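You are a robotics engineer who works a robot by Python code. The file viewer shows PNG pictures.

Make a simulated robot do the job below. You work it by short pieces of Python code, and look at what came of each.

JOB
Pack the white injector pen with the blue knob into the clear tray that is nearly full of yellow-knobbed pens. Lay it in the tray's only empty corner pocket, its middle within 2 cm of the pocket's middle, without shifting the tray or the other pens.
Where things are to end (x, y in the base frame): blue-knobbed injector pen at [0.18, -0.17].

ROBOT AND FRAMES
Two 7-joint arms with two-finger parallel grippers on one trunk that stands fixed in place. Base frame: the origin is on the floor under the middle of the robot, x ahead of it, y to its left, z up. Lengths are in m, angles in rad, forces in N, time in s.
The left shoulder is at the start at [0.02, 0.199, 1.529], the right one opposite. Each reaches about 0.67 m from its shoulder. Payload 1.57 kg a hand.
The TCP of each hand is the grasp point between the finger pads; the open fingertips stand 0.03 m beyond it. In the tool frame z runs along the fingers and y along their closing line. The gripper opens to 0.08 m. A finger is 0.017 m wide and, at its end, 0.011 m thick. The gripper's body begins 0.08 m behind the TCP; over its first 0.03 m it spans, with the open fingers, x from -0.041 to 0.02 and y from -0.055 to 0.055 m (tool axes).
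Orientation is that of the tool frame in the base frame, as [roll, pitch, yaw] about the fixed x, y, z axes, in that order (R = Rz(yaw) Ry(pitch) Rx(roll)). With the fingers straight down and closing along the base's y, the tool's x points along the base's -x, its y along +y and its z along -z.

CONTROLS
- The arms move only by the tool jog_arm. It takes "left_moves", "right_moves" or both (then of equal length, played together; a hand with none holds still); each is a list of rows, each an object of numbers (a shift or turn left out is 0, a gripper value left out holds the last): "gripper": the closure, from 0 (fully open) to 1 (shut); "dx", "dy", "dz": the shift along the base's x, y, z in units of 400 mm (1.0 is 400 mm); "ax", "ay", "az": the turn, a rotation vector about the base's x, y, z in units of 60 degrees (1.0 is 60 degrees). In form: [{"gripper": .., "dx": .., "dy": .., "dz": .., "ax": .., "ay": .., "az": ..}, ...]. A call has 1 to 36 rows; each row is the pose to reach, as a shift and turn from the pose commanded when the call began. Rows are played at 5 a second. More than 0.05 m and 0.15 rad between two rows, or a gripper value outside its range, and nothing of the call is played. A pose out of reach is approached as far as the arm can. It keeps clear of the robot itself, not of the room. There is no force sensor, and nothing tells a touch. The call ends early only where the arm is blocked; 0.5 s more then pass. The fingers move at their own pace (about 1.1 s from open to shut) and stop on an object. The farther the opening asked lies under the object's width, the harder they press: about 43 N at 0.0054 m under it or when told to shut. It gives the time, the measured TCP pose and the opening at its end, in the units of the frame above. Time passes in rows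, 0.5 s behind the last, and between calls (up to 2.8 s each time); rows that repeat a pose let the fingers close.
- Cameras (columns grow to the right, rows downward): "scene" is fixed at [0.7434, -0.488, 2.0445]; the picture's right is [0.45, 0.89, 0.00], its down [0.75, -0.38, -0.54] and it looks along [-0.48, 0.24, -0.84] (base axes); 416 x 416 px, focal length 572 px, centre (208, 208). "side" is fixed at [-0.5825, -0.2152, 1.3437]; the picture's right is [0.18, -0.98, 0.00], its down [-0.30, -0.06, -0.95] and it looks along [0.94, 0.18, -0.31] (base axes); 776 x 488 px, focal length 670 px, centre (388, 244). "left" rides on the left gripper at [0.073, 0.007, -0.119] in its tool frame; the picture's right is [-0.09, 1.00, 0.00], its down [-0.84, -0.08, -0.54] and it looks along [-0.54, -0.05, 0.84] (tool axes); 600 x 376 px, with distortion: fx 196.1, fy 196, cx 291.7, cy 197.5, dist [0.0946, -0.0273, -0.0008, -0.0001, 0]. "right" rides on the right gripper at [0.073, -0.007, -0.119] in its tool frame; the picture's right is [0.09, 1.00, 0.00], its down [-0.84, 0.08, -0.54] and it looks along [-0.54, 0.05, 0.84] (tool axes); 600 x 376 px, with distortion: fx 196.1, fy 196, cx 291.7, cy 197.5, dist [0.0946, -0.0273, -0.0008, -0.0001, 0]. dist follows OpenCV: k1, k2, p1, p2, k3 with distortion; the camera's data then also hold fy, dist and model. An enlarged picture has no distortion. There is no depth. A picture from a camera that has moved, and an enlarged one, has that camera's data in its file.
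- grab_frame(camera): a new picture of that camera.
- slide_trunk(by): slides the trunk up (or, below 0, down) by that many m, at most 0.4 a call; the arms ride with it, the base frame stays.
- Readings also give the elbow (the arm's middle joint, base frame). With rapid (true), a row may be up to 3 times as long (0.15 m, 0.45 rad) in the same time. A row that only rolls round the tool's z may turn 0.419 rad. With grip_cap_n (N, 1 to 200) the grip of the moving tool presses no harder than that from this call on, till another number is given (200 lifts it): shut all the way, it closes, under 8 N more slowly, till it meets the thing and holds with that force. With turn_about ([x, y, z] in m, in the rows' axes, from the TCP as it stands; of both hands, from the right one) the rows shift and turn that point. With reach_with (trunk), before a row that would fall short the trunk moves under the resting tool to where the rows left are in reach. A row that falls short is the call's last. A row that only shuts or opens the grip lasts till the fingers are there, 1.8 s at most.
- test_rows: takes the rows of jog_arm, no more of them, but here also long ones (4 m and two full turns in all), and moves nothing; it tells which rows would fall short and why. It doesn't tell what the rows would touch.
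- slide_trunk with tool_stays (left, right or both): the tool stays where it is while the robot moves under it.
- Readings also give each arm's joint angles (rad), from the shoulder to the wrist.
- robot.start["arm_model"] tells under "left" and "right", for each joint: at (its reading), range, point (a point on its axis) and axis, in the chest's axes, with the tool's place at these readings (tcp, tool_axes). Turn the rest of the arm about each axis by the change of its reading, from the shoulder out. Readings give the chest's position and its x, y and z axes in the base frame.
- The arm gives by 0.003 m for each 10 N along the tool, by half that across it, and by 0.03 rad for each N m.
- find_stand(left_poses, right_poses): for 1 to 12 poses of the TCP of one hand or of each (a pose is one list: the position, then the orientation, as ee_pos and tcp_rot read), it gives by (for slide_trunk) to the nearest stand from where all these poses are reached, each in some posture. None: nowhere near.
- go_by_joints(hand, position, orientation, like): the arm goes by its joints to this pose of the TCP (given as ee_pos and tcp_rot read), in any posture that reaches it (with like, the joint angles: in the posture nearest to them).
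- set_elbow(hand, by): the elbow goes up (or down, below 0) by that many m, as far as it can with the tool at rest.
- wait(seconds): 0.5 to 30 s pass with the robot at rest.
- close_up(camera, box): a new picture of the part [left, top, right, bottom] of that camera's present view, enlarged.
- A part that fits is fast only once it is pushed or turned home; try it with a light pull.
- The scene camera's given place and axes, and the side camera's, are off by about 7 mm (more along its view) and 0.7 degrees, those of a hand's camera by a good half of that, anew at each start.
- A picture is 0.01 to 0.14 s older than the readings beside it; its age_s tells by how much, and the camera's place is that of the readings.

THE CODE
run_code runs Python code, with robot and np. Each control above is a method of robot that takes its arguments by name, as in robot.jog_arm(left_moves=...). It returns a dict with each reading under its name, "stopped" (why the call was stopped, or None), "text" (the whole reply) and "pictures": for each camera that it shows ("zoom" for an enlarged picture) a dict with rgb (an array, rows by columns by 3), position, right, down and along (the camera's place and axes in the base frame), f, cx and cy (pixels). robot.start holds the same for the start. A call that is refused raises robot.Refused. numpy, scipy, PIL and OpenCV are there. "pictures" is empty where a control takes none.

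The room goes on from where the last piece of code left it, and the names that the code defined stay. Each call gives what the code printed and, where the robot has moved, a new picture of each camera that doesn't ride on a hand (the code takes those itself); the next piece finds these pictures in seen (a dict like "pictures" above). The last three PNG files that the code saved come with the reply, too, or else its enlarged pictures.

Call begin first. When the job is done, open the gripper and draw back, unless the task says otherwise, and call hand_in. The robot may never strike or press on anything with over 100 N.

Request:
begin()

```text
The code runs in /workdir/runs/start0.
time: 0.0
left_ee_pos: [0.3978, 0.2949, 1.2498]
left_tcp_rot: [-3.141, 0.0, -3.141]
left_width: 0.0802
left_joint angles: [1.072, 0.822, -1.035, 1.323, 1.211, -1.634, 0.4]
left_elbow: [0.1853, 0.3595, 1.4596]
right_ee_pos: [0.2707, -0.2966, 1.2371]
right_tcp_rot: [-3.141, -0.002, 3.14]
right_width: 0.0798
right_joint angles: [0.398, 1.173, -0.546, 2.059, 1.194, -1.642, 0.66]
right_elbow: [0.0812, -0.4162, 1.4417]
trunk travel left (down, up): [-0.904, 0.336]
chest position: [-0.0008, -0.0, 1.5294]
chest axes: [[1.0, 0.0, 0.0], [0.0, 1.0, 0.0], [0.0, 0.0, 1.0]]
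at 0 s; pictures: scene, side
```

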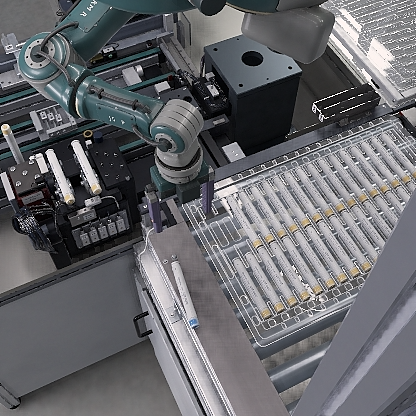

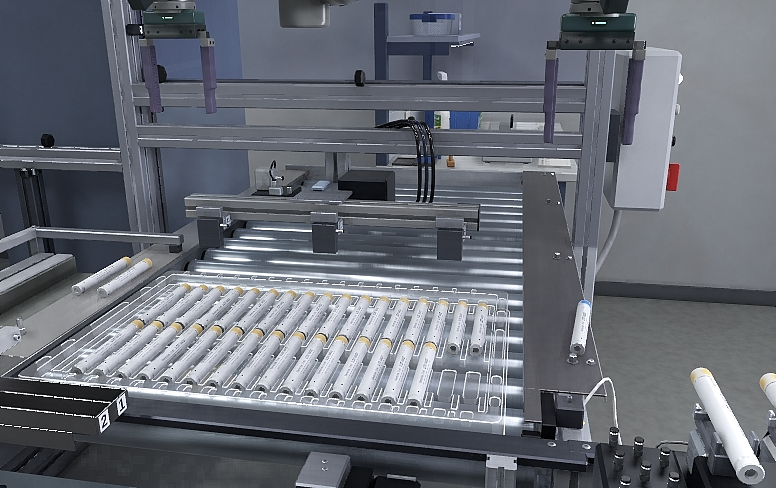

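```python
import numpy as np, cv2
from PIL import Image
print(robot.start.keys())
print(robot.start['arm_model'])
for k,v in robot.start['pictures'].items():
    print(k,{a:b for a,b in v.items() if a!='rgb'})
r=robot.grab_frame(camera='right'); 
print(r['text'])
pr=r['pictures']['right']
print({a:b for a,b in pr.items() if a!='rgb'})
Image.fromarray(pr['rgb']).resize((1200,752),Image.LANCZOS).save('r0.png')
z=robot.close_up(camera='scene',box=[130,170,310,350])
zs=z['pictures']['zoom']; Image.fromarray(zs['rgb']).save('z1.png'); print(zs['rgb'].shape)
z=robot.close_up(camera='side',box=[380,270,640,450])
zd=z['pictures']['zoom']; Image.fromarray(zd['rgb']).save('z2.png'); print(zd['rgb'].shape)
```

```text
dict_keys(['stopped', 'text', 'time', 'left_ee_pos', 'left_tcp_rot', 'left_width', 'left_joint angles', 'left_elbow', 'right_ee_pos', 'right_tcp_rot', 'right_width', 'right_joint angles', 'right_elbow', 'trunk travel left (down, up)', 'chest position', 'chest axes', 'pictures', 'arm_model'])
{'left': {'at': [1.07216, 0.82118, -1.0355, 1.32296, 1.21056, -1.63328, 0.39985], 'range': [[-1.15192, 2.96706], [-0.40143, 2.56563], [-2.56563, 2.56563], [0.03491, 2.51327], [-2.86234, 2.86234], [-2.00713, 2.00713], [-3.00197, 3.00197]], 'point': [[0.02, 0.1378, 0.0], [0.02, 0.1989, 0.0], [0.0629, 0.2515, -0.0234], [0.184, 0.3587, -0.0741], [0.259, 0.3536, -0.0789], [0.3971, 0.2952, -0.0695], [0.3971, 0.2952, -0.1245]], 'axis': [[0.0, -1.0, 0.0], [0.4782, 0.0, 0.8782], [-0.5984, -0.732, 0.3258], [-0.0834, -0.3476, -0.9339], [-0.9193, 0.3885, -0.0625], [-0.3893, -0.9211, 0.0001], [0.0, 0.0, 1.0]], 'slides': [False, False, False, False, False, False, False], 'tcp': [0.3971, 0.2952, -0.2795], 'tool_axes': [[-1.0, 0.0, 0.0], [0.0, 1.0, 0.0], [0.0, 0.0, -1.0]]}, 'right': {'at': [0.39776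, 1.17216, -0.54559, 2.06036, 1.19328, -1.64253, 0.65921], 'range': [[-1.15192, 2.96706], [-0.40143, 2.56563], [-2.56563, 2.56563], [0.03491, 2.51327], [-2.86234, 2.86234], [-2.00713, 2.00713], [-3.00197, 3.00197]], 'point': [[0.02, -0.1378, 0.0], [0.02, -0.1989, 0.0], [0.0308, -0.2651, -0.0257], [0.0815, -0.4141, -0.0885], [0.1526, -0.3898, -0.0931], [0.271, -0.298, -0.0823], [0.271, -0.298, -0.1373]], 'axis': [[0.0, -1.0, 0.0], [-0.9219, 0.0, -0.3874], [0.1504, -0.9216, -0.3579], [0.1732, -0.3318, 0.9273], [0.7883, 0.6111, 0.0714], [0.6127, -0.7903, 0.0002], [0.0, -0.0003, -1.0]], 'slides': [False, False, False, False, False, False, False], 'tcp': [0.271, -0.2981, -0.2923], 'tool_axes': [[-1.0, -0.0002, 0.0], [-0.0002, 1.0, -0.0003], [0.0, -0.0003, -1.0]]}}
scene {'position': array([ 0.7434, -0.488 ,  2.0445]), 'right': array([0.4539, 0.8911, 0.    ]), 'down': array([ 0.7508, -0.3825, -0.5385]), 'along': array([-0.4798,  0.2444, -0.8426]), 'f': 571.5, 'cx': 208.0, 'cy': 208.0, 'age_s': 0.118}
right {'position': array([ 0.1973, -0.3052,  1.3582]), 'right': array([-0.0938,  0.9956,  0.0016]), 'down': array([0.8366, 0.0779, 0.5423]), 'along': array([ 0.5398,  0.0522, -0.8402]), 'f': 196.1, 'cx': 291.7, 'cy': 197.5, 'fy': 196.0, 'dist': array([ 0.0946, -0.0273, -0.0008, -0.0001,  0.    ]), 'model': 'radial', 'age_s': 0.04}
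left {'position': array([0.325 , 0.3019, 1.3677]), 'right': array([9.270e-02, 9.957e-01, 6.000e-04]), 'down': array([ 0.8371, -0.0782,  0.5414]), 'along': array([ 0.5392, -0.0495, -0.8408]), 'f': 196.1, 'cx': 291.7, 'cy': 197.5, 'fy': 196.0, 'dist': array([ 0.0946, -0.0273, -0.0008, -0.0001,  0.    ]), 'model': 'radial', 'age_s': 0.031}
side {'position': array([-0.5825, -0.2152,  1.3437]), 'right': array([ 0.1841, -0.9829,  0.    ]), 'down': array([-0.3032, -0.0568, -0.9512]), 'along': array([ 0.935 ,  0.1752, -0.3085]), 'f': 670.4, 'cx': 388.0, 'cy': 244.0, 'age_s': 0.126}
taken
{'position': array([ 0.1973, -0.3052,  1.3582]), 'right': array([-0.0938,  0.9956,  0.0016]), 'down': array([0.8366, 0.0779, 0.5423]), 'along': array([ 0.5398,  0.0522, -0.8402]), 'f': 196.1, 'cx': 291.7, 'cy': 197.5, 'fy': 196.0, 'dist': array([ 0.0946, -0.0273, -0.0008, -0.0001,  0.    ]), 'model': 'radial', 'age_s': 0.04}
(416, 416, 3)
(488, 776, 3)
at 0 s; pictures: r0.png, z1.png, z2.png
```

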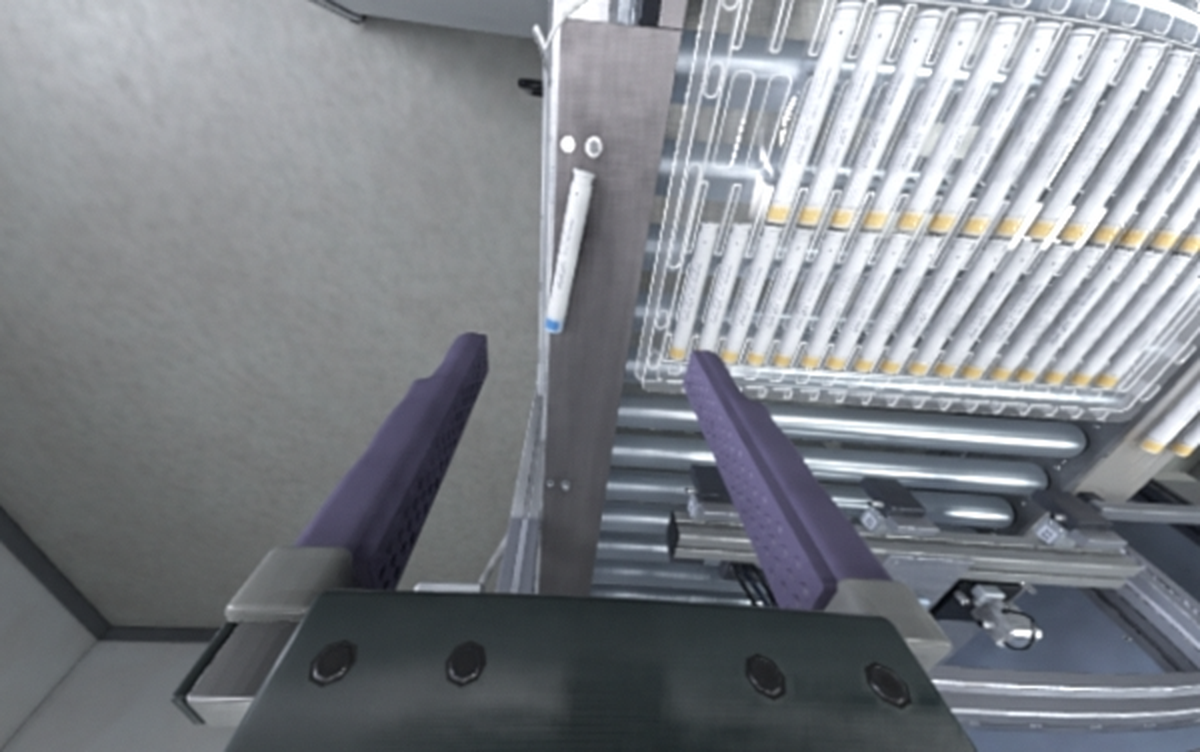

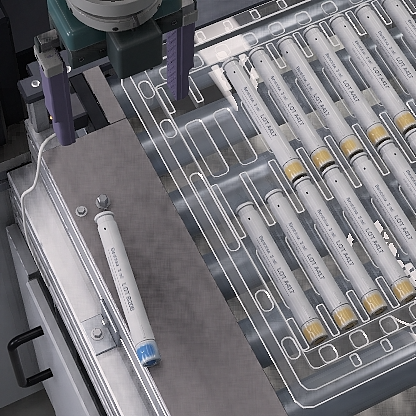

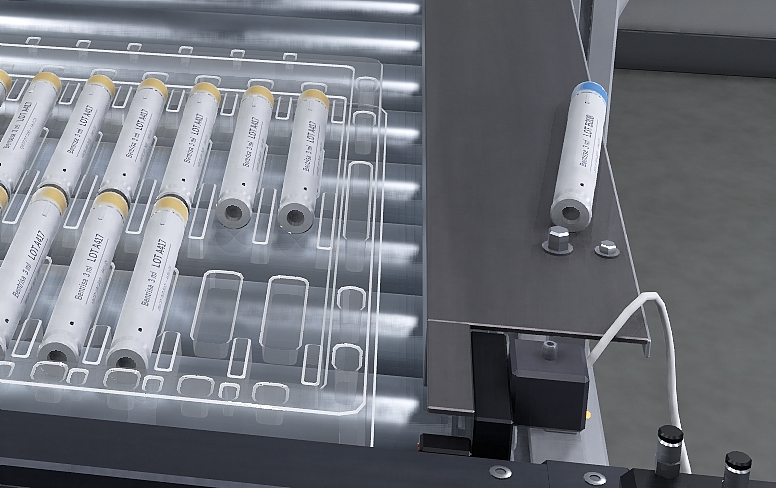

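```python
def ray(p,u,v):
    if 'dist' in p and p.get('dist') is not None and np.any(p['dist']):
        K=np.array([[p['f'],0,p['cx']],[0,p.get('fy',p['f']),p['cy']],[0,0,1]])
        x,y=cv2.undistortPoints(np.array([[[u,v]]],float),K,np.array(p['dist']))[0,0]
    else:
        x=(u-p['cx'])/p['f']; y=(v-p['cy'])/p.get('fy',p['f'])
    d=p['along']+x*p['right']+y*p['down']
    return np.array(p['position']),d/np.linalg.norm(d)
def atz(p,u,v,z):
    o,d=ray(p,u,v); return o+d*(z-o[2])/d[2]
def tri(obs):
    A=np.zeros((3,3));b=np.zeros(3);rs=[ray(*o) for o in obs]
    for o,d in rs:
        M=np.eye(3)-np.outer(d,d);A+=M;b+=M@o
    X=np.linalg.solve(A,b)
    return X,[round(float(np.linalg.norm(np.cross(X-o,d))),4) for o,d in rs]
def proj(p,X):
    d=np.array(X)-p['position']; x=d@p['right']/(d@p['along']); y=d@p['down']/(d@p['along'])
    if p.get('dist') is not None:
        k1,k2,p1,p2,k3=p['dist']; r2=x*x+y*y; s=1+k1*r2+k2*r2*r2+k3*r2**3
        x,y=x*s+2*p1*x*y+p2*(r2+2*x*x), y*s+p1*(r2+2*y*y)+2*p2*x*y
    return np.array([p['cx']+p['f']*x,p['cy']+p.get('fy',p['f'])*y])
def info(p): return {a:b for a,b in p.items() if a!='rgb'}
def zoom(cam,box,name=None):
    z=robot.close_up(camera=cam,box=box)['pictures']['zoom']
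    if name: Image.fromarray(z['rgb']).save(name)
    return z
def grab(cam,name=None,s=2):
    p=robot.grab_frame(camera=cam)['pictures'][cam]
    if name: Image.fromarray(p['rgb']).resize((p['rgb'].shape[1]*s,p['rgb'].shape[0]*s),Image.LANCZOS).save(name)
    return p
zr=zoom('right',[240,10,480,190],'zr.png'); print(info(zr), zr['rgb'].shape)
print(info(zs));print(info(zd))
print('knob',tri([(pr,553/2,328/2),(zs,149,358),(zd,591,90)]))
print('tip',tri([(pr,584/2,173/2),(zs,104,214),(zd,571,213)]))
print('yellow corner knob',tri([(pr,677/2,357/2),(zs,316,336),(zd,314,98)]))
print('yellow corner tip',tri([(pr,709/2,225/2),(zs,245,209),(zd,295,216)]))
```

```text
{'position': array([ 0.1973, -0.3052,  1.3582]), 'right': array([-0.0938,  0.9956,  0.0016]), 'down': array([0.8366, 0.0779, 0.5423]), 'along': array([ 0.5398,  0.0522, -0.8402]), 'f': 436.0, 'cx': 159.3, 'cy': 392.1, 'age_s': 0.04} (377, 600, 3)
{'position': array([ 0.7434, -0.488 ,  2.0445]), 'right': array([0.4539, 0.8911, 0.    ]), 'down': array([ 0.7508, -0.3825, -0.5385]), 'along': array([-0.4798,  0.2444, -0.8426]), 'f': 1320.7, 'cx': 180.3, 'cy': 87.8, 'age_s': 0.118}
{'position': array([-0.5825, -0.2152,  1.3437]), 'right': array([ 0.1841, -0.9829,  0.    ]), 'down': array([-0.3032, -0.0568, -0.9512]), 'along': array([ 0.935 ,  0.1752, -0.3085]), 'f': 1817.5, 'cx': 57.2, 'cy': -70.5, 'age_s': 0.126}
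knob (array([ 0.36366751, -0.32536635,  0.96178114]), [0.0066, 0.0036, 0.0072])
tip (array([ 0.21966054, -0.30328509,  0.95752119]), [0.0056, 0.0063, 0.0077])
yellow corner knob (array([ 0.40116038, -0.17690129,  0.93050521]), [0.0074, 0.0024, 0.0073])
yellow corner tip (array([ 0.2577804 , -0.17433227,  0.92455585]), [0.0042, 0.0042, 0.007])
at 0 s; pictures: zr.png
```

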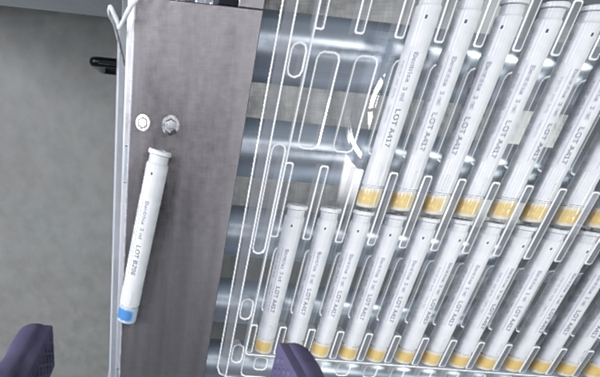

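```python
poses=[[0.29,-0.315,0.98,np.pi,0,np.pi-0.15],[0.18,-0.172,0.945,np.pi,0,np.pi],[0.18,-0.172,1.08,np.pi,0,np.pi],[0.29,-0.315,1.1,np.pi,0,np.pi]]
print(robot.find_stand(right_poses=poses)['text'])
print(robot.test_rows(right_moves=[{'dz':-0.1/0.4},{'dz':-0.2/0.4},{'dz':-0.26/0.4},{'dx':-0.09/0.4,'dy':0.125/0.4,'dz':-0.29/0.4}])['text'])
z=zoom('scene',[180,0,400,220],'a.png')
z=zoom('side',[380,330,560,443],'b.png')
z=zoom('scene',[180,185,270,275],'c.png')
```

```text
by: -0.1
every row is in reach
at 0 s; pictures: scene, side, a.png, b.png, c.png
```

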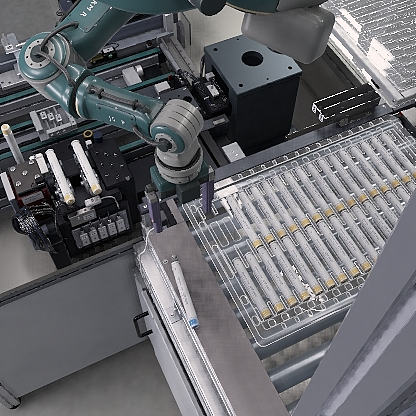

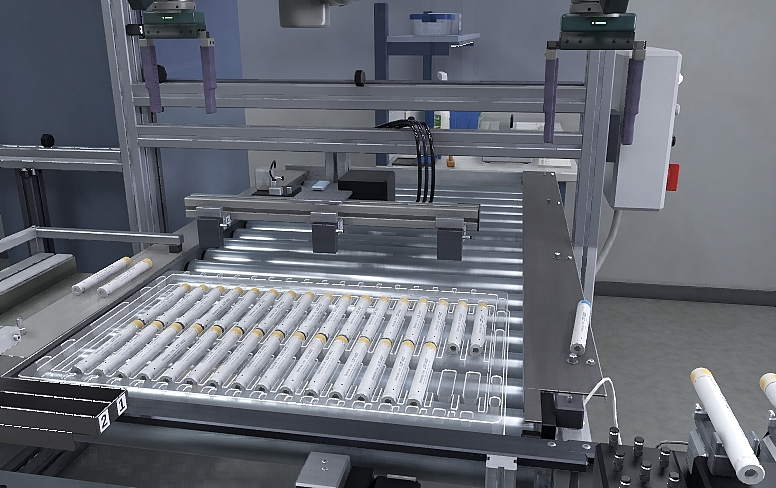

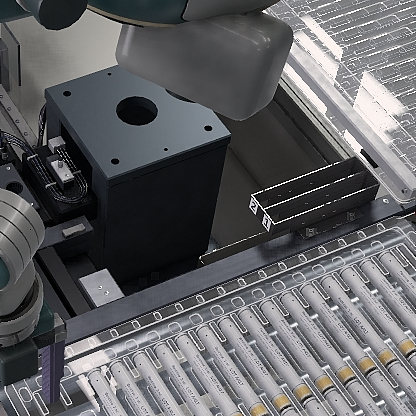

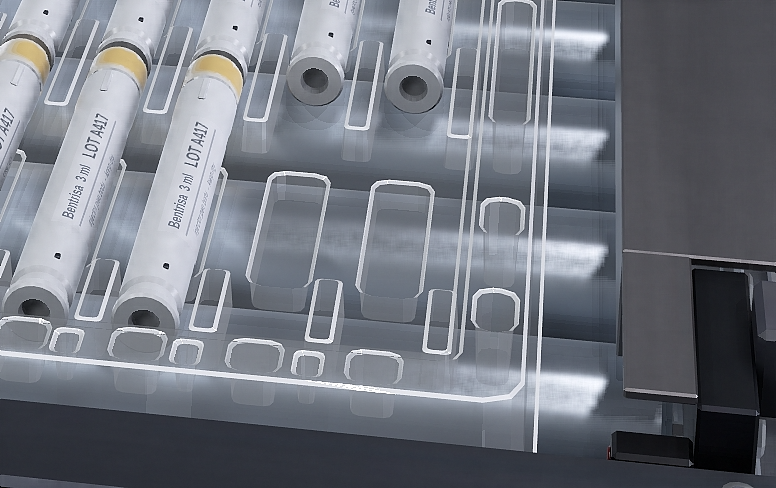

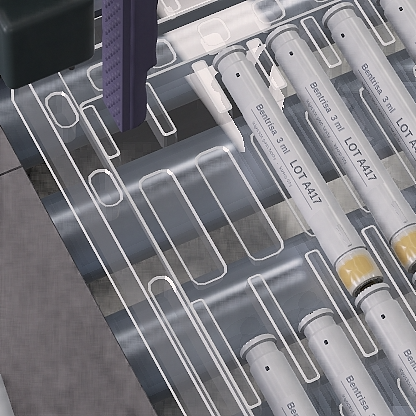

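```python
from scipy.spatial.transform import Rotation as Rot
r=robot.slide_trunk(by=-0.1); print(r['text'])
last=r
def pose(r): return np.array(r['right_ee_pos']),Rot.from_euler('xyz',r['right_tcp_rot'])
pA=grab('right','a.png')
zA=zoom('right',[200,0,440,200],'b.png'); print(info(zA))
```

```text
time: 1.9
left_ee_pos: [0.3966, 0.2953, 1.1511]
left_tcp_rot: [-3.141, 0.0, -3.141]
left_width: 0.0802
left_joint angles: [1.073, 0.822, -1.035, 1.325, 1.211, -1.634, 0.4]
left_elbow: [0.1831, 0.3585, 1.3551]
right_ee_pos: [0.2712, -0.2981, 1.1374]
right_tcp_rot: [-3.141, -0.002, 3.14]
right_width: 0.0798
right_joint angles: [0.396, 1.173, -0.543, 2.061, 1.194, -1.642, 0.66]
right_elbow: [0.0838, -0.4121, 1.3394]
trunk travel left (down, up): [-0.804, 0.436]
chest position: [0.0001, -0.0003, 1.4297]
chest axes: [[1.0, 0.0, 0.0], [0.0, 1.0, 0.0], [0.0, 0.0, 1.0]]
{'position': array([ 0.1968, -0.3065,  1.2558]), 'right': array([-0.092 ,  0.9957, -0.0021]), 'down': array([0.8361, 0.0784, 0.5429]), 'along': array([ 0.5408,  0.0482, -0.8398]), 'f': 393.2, 'cx': 247.5, 'cy': 371.5, 'age_s': 0.033}
at 2 s; pictures: scene, side, a.png, b.png
```

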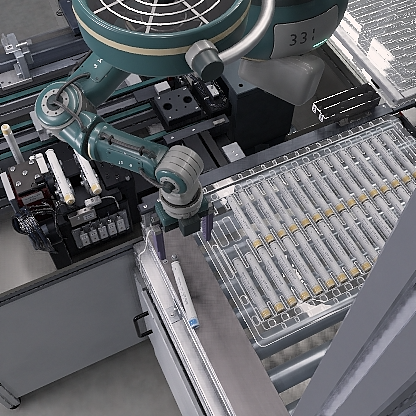

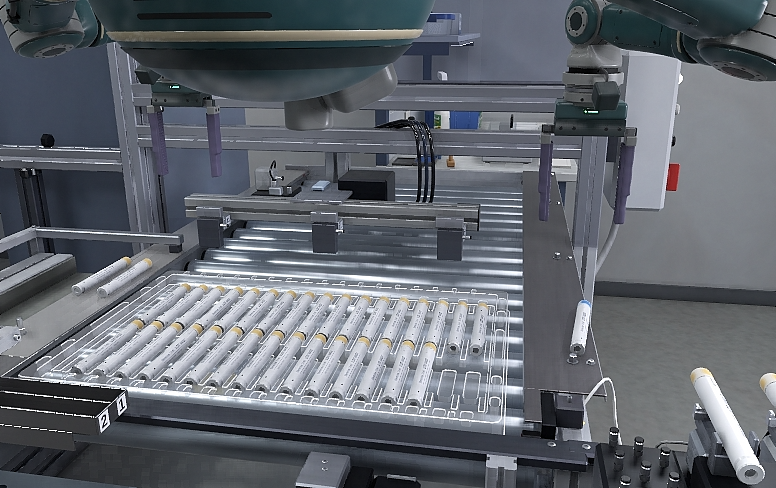

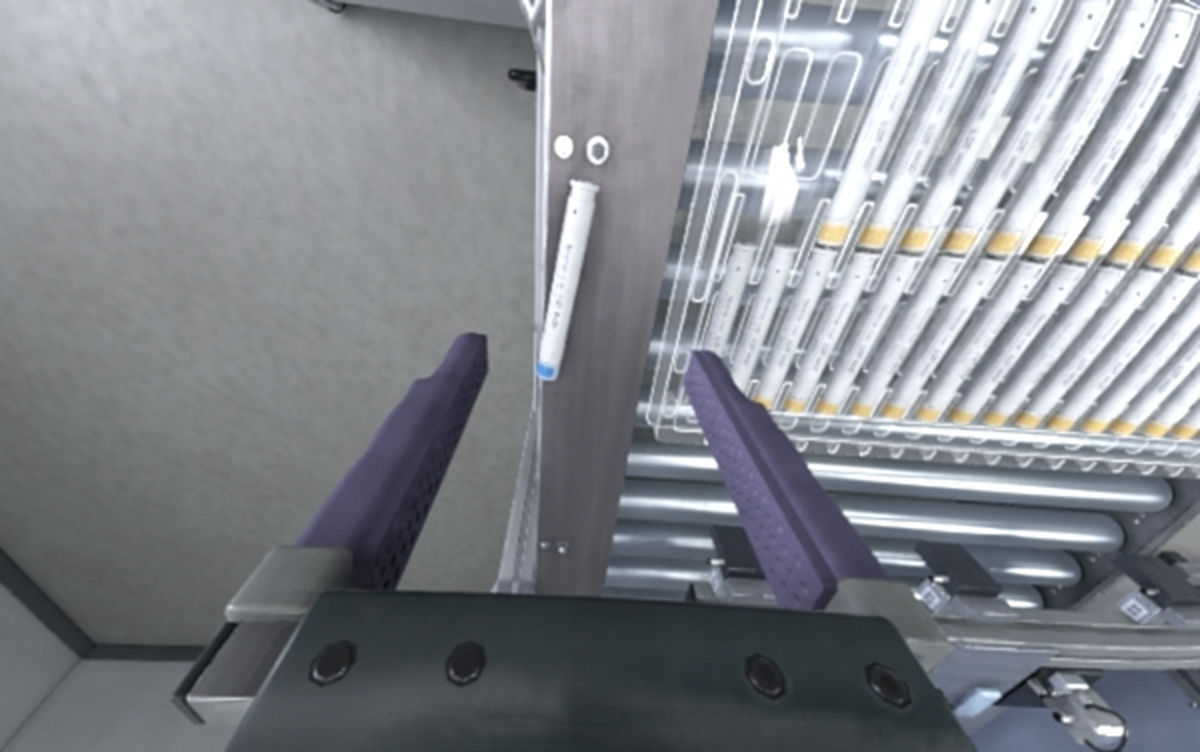

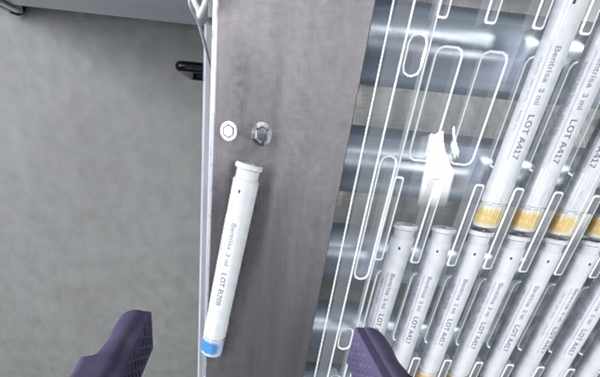

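```python
R0=Rot.from_euler('xyz',[np.pi,0,np.pi])
def Ryaw(a,pitch=0): return Rot.from_euler('z',a)*Rot.from_euler('y',pitch)*R0
def rows_to(p,R=None,g=None,step=0.025,astep=0.1,hold=1):
    p0,Rc=pose(last); dp=np.array(p)-p0
    rv=(R*Rc.inv()).as_rotvec() if R is not None else np.zeros(3)
    n=int(max(1,np.ceil(np.linalg.norm(dp)/step),np.ceil(np.linalg.norm(rv)/astep)))
    rows=[]
    for i in list(range(1,n+1))+[n]*hold:
        t=i/n; d=dp*t/0.4; a=rv*t/(np.pi/3)
        row=dict(dx=float(d[0]),dy=float(d[1]),dz=float(d[2]),ax=float(a[0]),ay=float(a[1]),az=float(a[2]))
        if g is not None: row['gripper']=g
        rows.append(row)
    return rows
def show(r): print('t',r['time'],'stop',r['stopped'],'pos',r['right_ee_pos'],'rot',r['right_tcp_rot'],'w',r['right_width'],'elb',r['right_elbow'],'q',r['right_joint angles'],'chest',r['chest position'])
def move(p,R=None,g=None,step=0.025,astep=0.1,hold=1,**kw):
    global last
    r=robot.jog_arm(right_moves=rows_to(p,R,g,step,astep,hold),**kw); last=r; show(r); return r
move([0.20,-0.20,1.10],R0)
move([0.18,-0.172,1.04],R0)
pB=grab('right','a.png')
zB=zoom('right',[200,20,440,220],'b.png'); print(info(zB))
```

```text
t 3.4 stop None pos [0.2017, -0.1991, 1.0982] rot [-3.139, -0.002, 3.14] w 0.0798 elb [0.0784, -0.3859, 1.2837] q [0.272, 0.953, -0.757, 2.389, 0.871, -1.744, 1.077] chest [0.0001, -0.0003, 1.4297]
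t 4.6 stop None pos [0.1786, -0.1731, 1.0406] rot [-3.141, -0.002, 3.14] w 0.0798 elb [0.0627, -0.3628, 1.2573] q [0.159, 0.838, -0.915, 2.281, 0.611, -1.634, 1.094] chest [0.0001, -0.0003, 1.4297]
{'position': array([ 0.1059, -0.18  ,  1.1618]), 'right': array([-9.230e-02,  9.957e-01,  1.000e-04]), 'down': array([0.838 , 0.0776, 0.5402]), 'along': array([ 0.5379,  0.0499, -0.8416]), 'f': 388.0, 'cx': 248.1, 'cy': 332.1, 'age_s': 0.022}
at 5 s; pictures: scene, side, a.png, b.png
```

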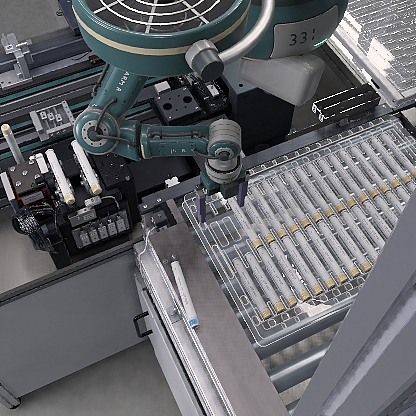

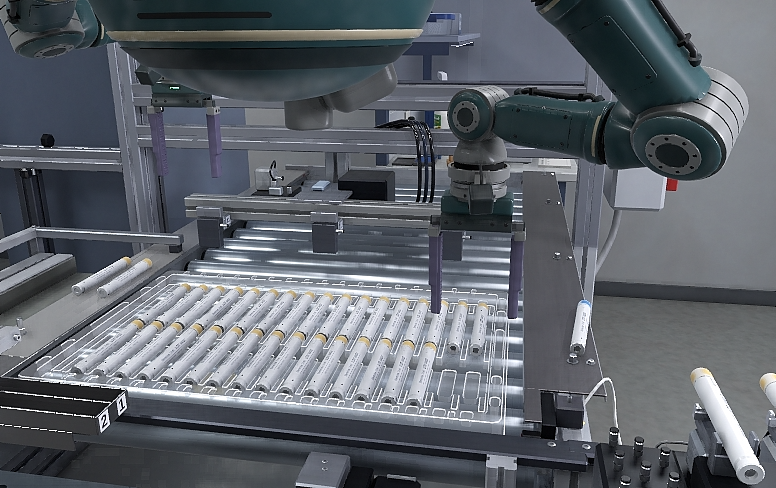

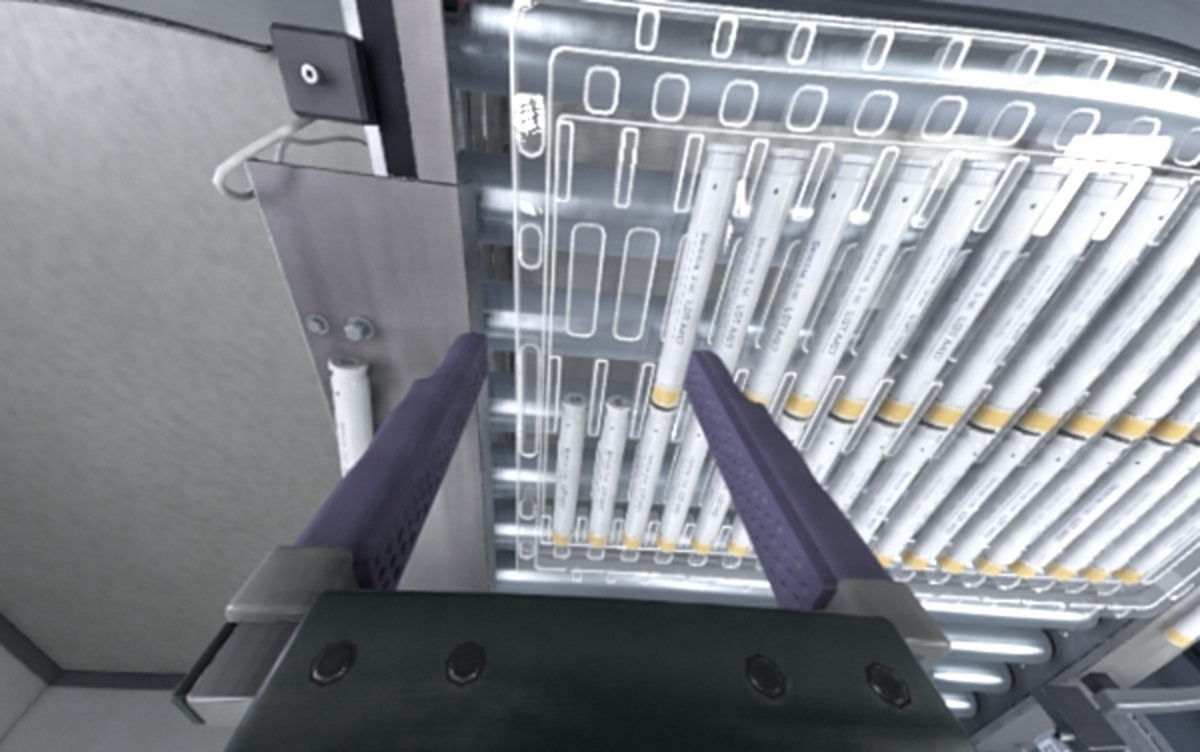

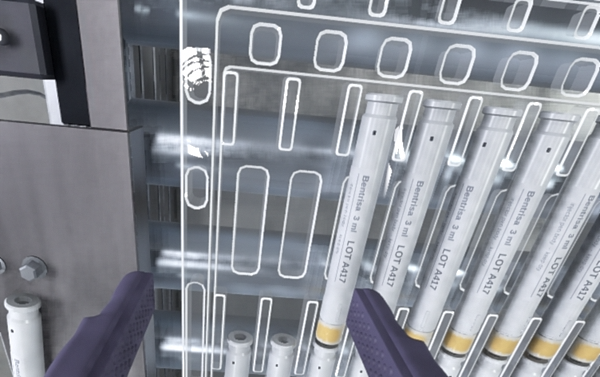

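```python
def big(z,name,s=2): Image.fromarray(z['rgb']).resize((z['rgb'].shape[1]*s,z['rgb'].shape[0]*s),Image.BICUBIC).save(name)
zB=zoom('right',[220,30,420,230]); big(zB,'a.png'); print(info(zB),zB['rgb'].shape)
move([0.18,-0.25,1.04],R0)
pC=grab('right','c.png')
zC=zoom('right',[270,30,480,240]); big(zC,'b.png'); print(info(zC),zC['rgb'].shape)
```

```text
{'position': array([ 0.1059, -0.18  ,  1.1618]), 'right': array([-9.230e-02,  9.957e-01,  1.000e-04]), 'down': array([0.838 , 0.0776, 0.5402]), 'along': array([ 0.5379,  0.0499, -0.8416]), 'f': 385.6, 'cx': 247.6, 'cy': 312.7, 'age_s': 0.022} (377, 600, 3)
t 5.8 stop None pos [0.1785, -0.2485, 1.0423] rot [3.132, 0.006, -3.133] w 0.0798 elb [0.0442, -0.4149, 1.3232] q [0.038, 1.176, -0.782, 2.265, 0.778, -1.325, 0.955] chest [0.0001, -0.0003, 1.4297]
{'position': array([ 0.1056, -0.2591,  1.1625]), 'right': array([-0.1008,  0.9949,  0.0077]), 'down': array([0.8335, 0.0802, 0.5467]), 'along': array([ 0.5433,  0.0616, -0.8372]), 'f': 366.5, 'cx': 154.2, 'cy': 297.3, 'age_s': 0.044} (377, 600, 3)
at 6 s; pictures: scene, side, a.png, c.png, b.png
```

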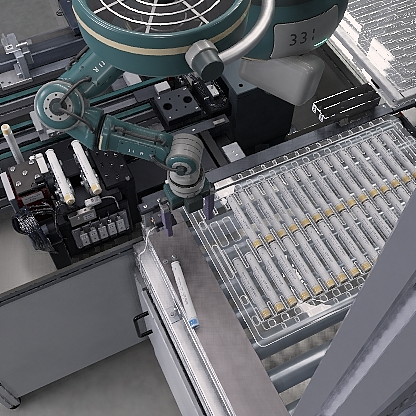

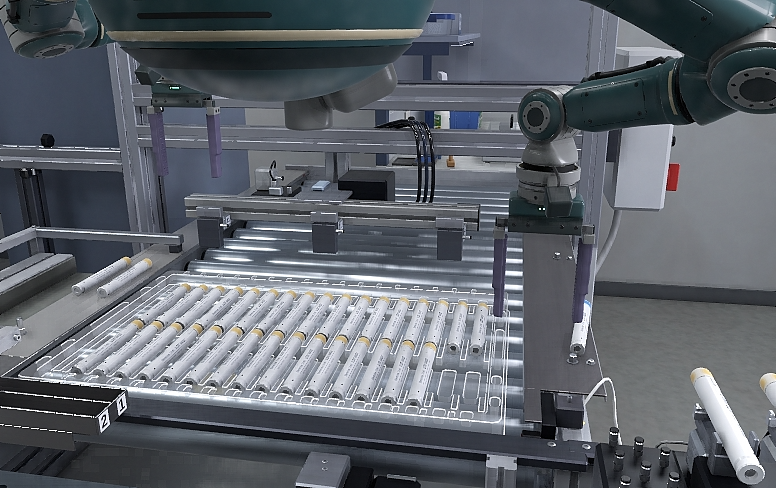

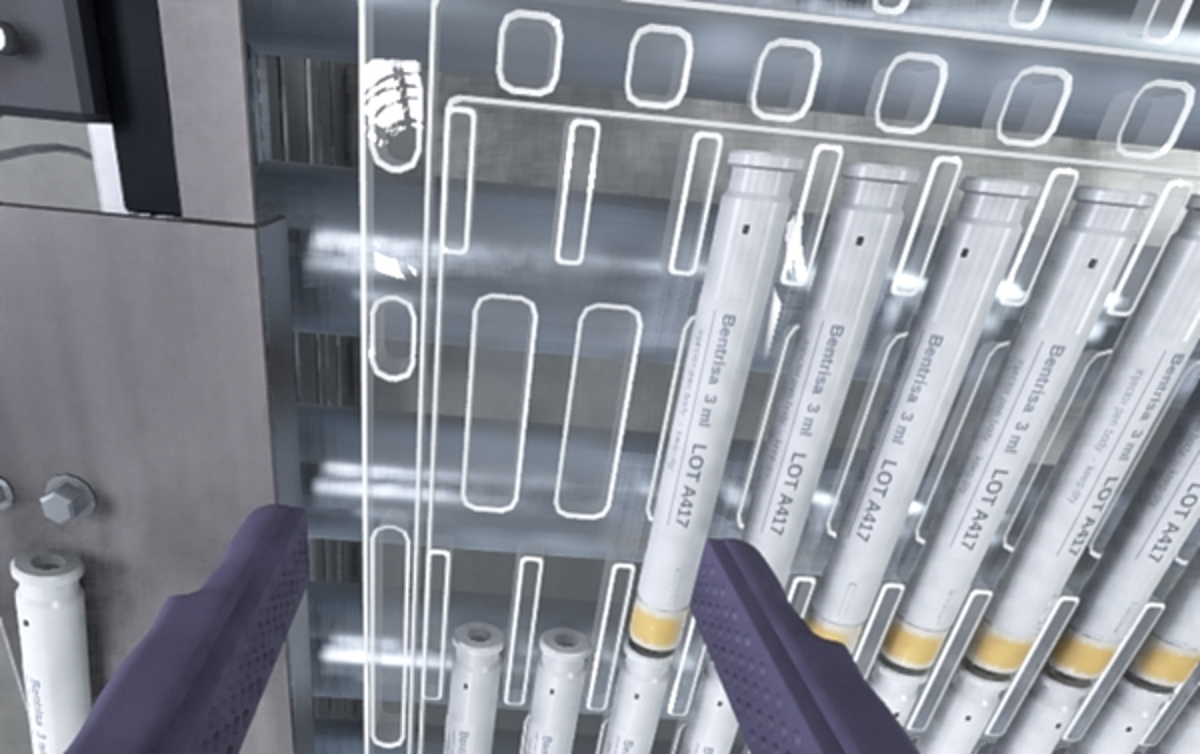

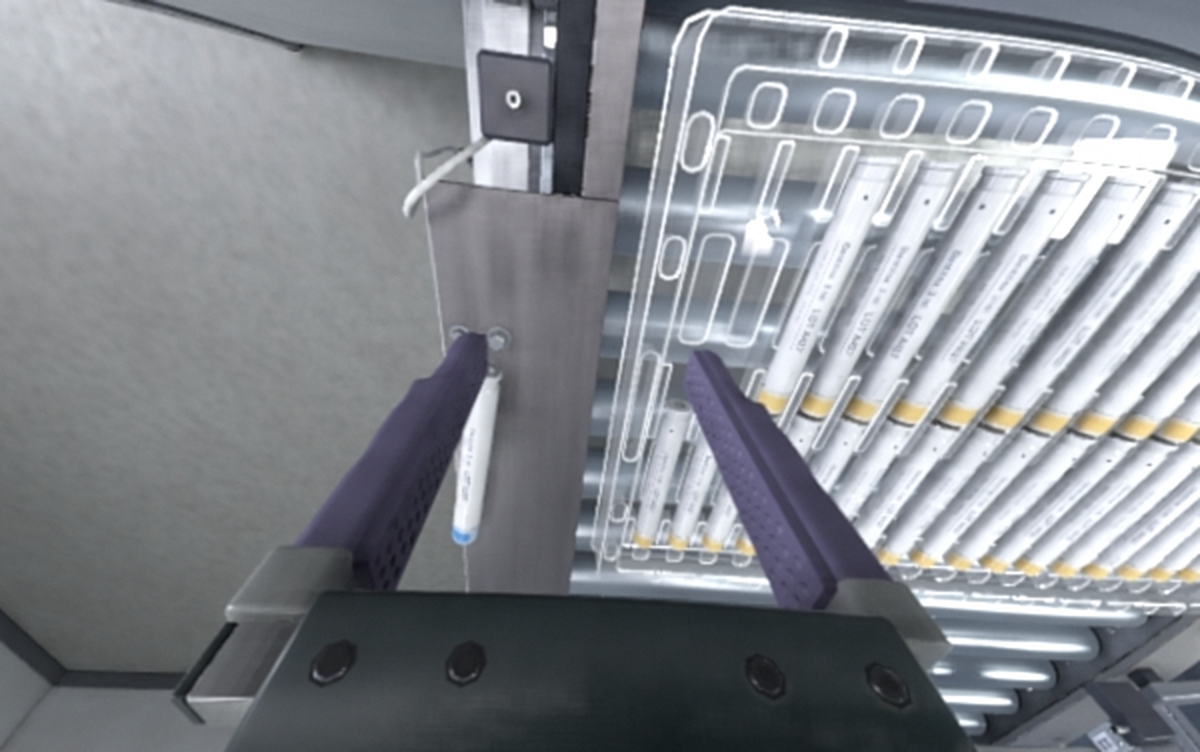

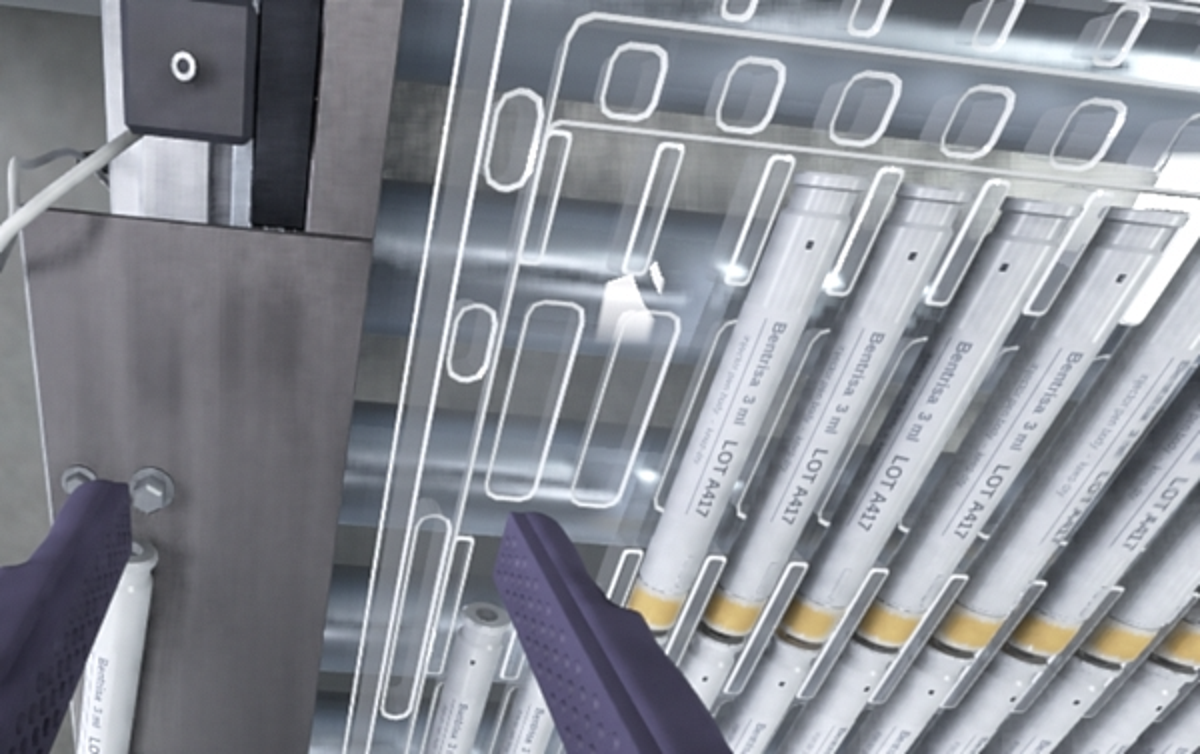

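```python
F={'rib0 near':((462,110),(560,132)),'rib0 far':((455,252),(531,263)),
'rib1 near':((585,121),(671,145)),'rib1 far':((569,263),(636,274)),
'rib2 near':((709,133),(783,157)),'rib2 far':((682,274),(735,283)),
'mid0 near':((505,296),(560,302)),'mid0 far':((489,511),(510,499)),
'mid1 near':((611,306),(653,312)),'mid1 far':((581,518),(594,505)),
'ribM0 near':((439,551),(464,539)),'ribM0 far':((433,699),(435,674)),
'ribM2 near':((623,565),(633,551)),
'pen3 dot':((746,229),(809,245)),'pen4 dot':((860,240),(912,256)),'pen5 dot':((964,253),(1003,267)),'pen6 dot':((1092,263),(1120,278)),
'farpen0 hole':((478,636),(487,615)),'farpen0 dot':((465,686),(472,662)),
'bolt':((61,504),(149,492)),'rail corner':((257,226),(371,238)),
'oval side':((393,338),(472,343)),'oval end0':((529,52),(634,81)),'oval end1':((659,66),(751,95)),
'pen3 tip top':((765,153),(832,175)),'pen3 knob top':((653,650),(650,630)),'inner corner':((458,99),(563,122))}
for k,(a,b) in F.items():
    X,e=tri([(zB,a[0]/2,a[1]/2),(zC,b[0]/2,b[1]/2)]); print(k,X.round(4),e)
```

```text
rib0 near [ 0.1022 -0.1887  0.9271] [0.0001, 0.0001]
rib0 far [ 0.1349 -0.1884  0.9287] [0.0, 0.0]
rib1 near [ 0.1019 -0.1574  0.9269] [0.0001, 0.0001]
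rib1 far [ 0.1345 -0.157   0.93  ] [0.0, 0.0]
rib2 near [ 0.1015 -0.1253  0.9268] [0.0001, 0.0001]
rib2 far [ 0.1347 -0.1247  0.9265] [0.0002, 0.0002]
mid0 near [ 0.1463 -0.1733  0.9192] [0.0, 0.0]
mid0 far [ 0.2148 -0.172   0.9195] [0.0001, 0.0001]
mid1 near [ 0.1468 -0.1414  0.9158] [0.0, 0.0]
mid1 far [ 0.2145 -0.1403  0.9191] [0.0002, 0.0002]
ribM0 near [ 0.2277 -0.1879  0.9282] [0.0004, 0.0004]
ribM0 far [ 0.2895 -0.1867  0.9303] [0.0003, 0.0003]
ribM2 near [ 0.2266 -0.1249  0.9287] [0.0002, 0.0002]
pen3 dot [ 0.1217 -0.112   0.9338] [0.0, 0.0]
pen4 dot [ 0.1214 -0.0813  0.9342] [0.0001, 0.0001]
pen5 dot [ 0.1219 -0.0512  0.9319] [0.0001, 0.0001]
pen6 dot [ 0.121  -0.017   0.9341] [0.0, 0.0]
farpen0 hole [ 0.2597 -0.172   0.9292] [0.0, 0.0]
farpen0 dot [ 0.2777 -0.1752  0.936 ] [0.0002, 0.0002]
bolt [ 0.2079 -0.2968  0.9546] [0.0004, 0.0004]
rail corner [ 0.1314 -0.2378  0.9442] [0.0002, 0.0002]
oval side [ 0.1564 -0.2035  0.9406] [0.0001, 0.0001]
oval end0 [ 0.0892 -0.1733  0.9291] [0.0, 0.0]
oval end1 [ 0.089  -0.1413  0.9288] [0.0, 0.0]
pen3 tip top [ 0.1044 -0.1099  0.9273] [0.0, 0.0]
pen3 knob top [ 0.2576 -0.1089  0.9332] [0.0003, 0.0003]
inner corner [ 0.1001 -0.1897  0.9309] [0.0002, 0.0002]
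at 6 s; pictures: none, as the robot has not moved
```

```python
views=[zB,zC]
for y in (-0.21,-0.135,-0.10):
    move([0.18,y,1.03],R0,hold=3)
    p=grab('right'); c=proj(p,[0.17,-0.19,0.93])
    box=[int(c[0]-70),int(c[1]-60),int(c[0]+70),int(c[1]+60)]
    z=zoom('right',box); views.append(z); big(z,'v%d.png'%len(views))
```

```text
t 6.9 stop None pos [0.1807, -0.2082, 1.0279] rot [-3.133, -0.004, 3.14] w 0.0798 elb [0.0482, -0.3832, 1.2783] q [0.099, 0.958, -0.86, 2.227, 0.653, -1.491, 1.014] chest [0.0001, -0.0003, 1.4297]
t 8.2 stop None pos [0.1793, -0.1383, 1.031] rot [-3.14, 0.0, 3.14] w 0.0798 elb [0.069, -0.3325, 1.2368] q [0.18, 0.674, -0.97, 2.208, 0.52, -1.703, 1.114] chest [0.0001, -0.0003, 1.4297]
t 9.3 stop None pos [0.1804, -0.0985, 1.0305] rot [3.137, 0.004, -3.141] w 0.0798 elb [0.0783, -0.2952, 1.2162] q [0.213, 0.52, -1.031, 2.147, 0.454, -1.77, 1.155] chest [0.0001, -0.0003, 1.4297]
at 9 s; pictures: scene, side, v3.png, v4.png, v5.png
```

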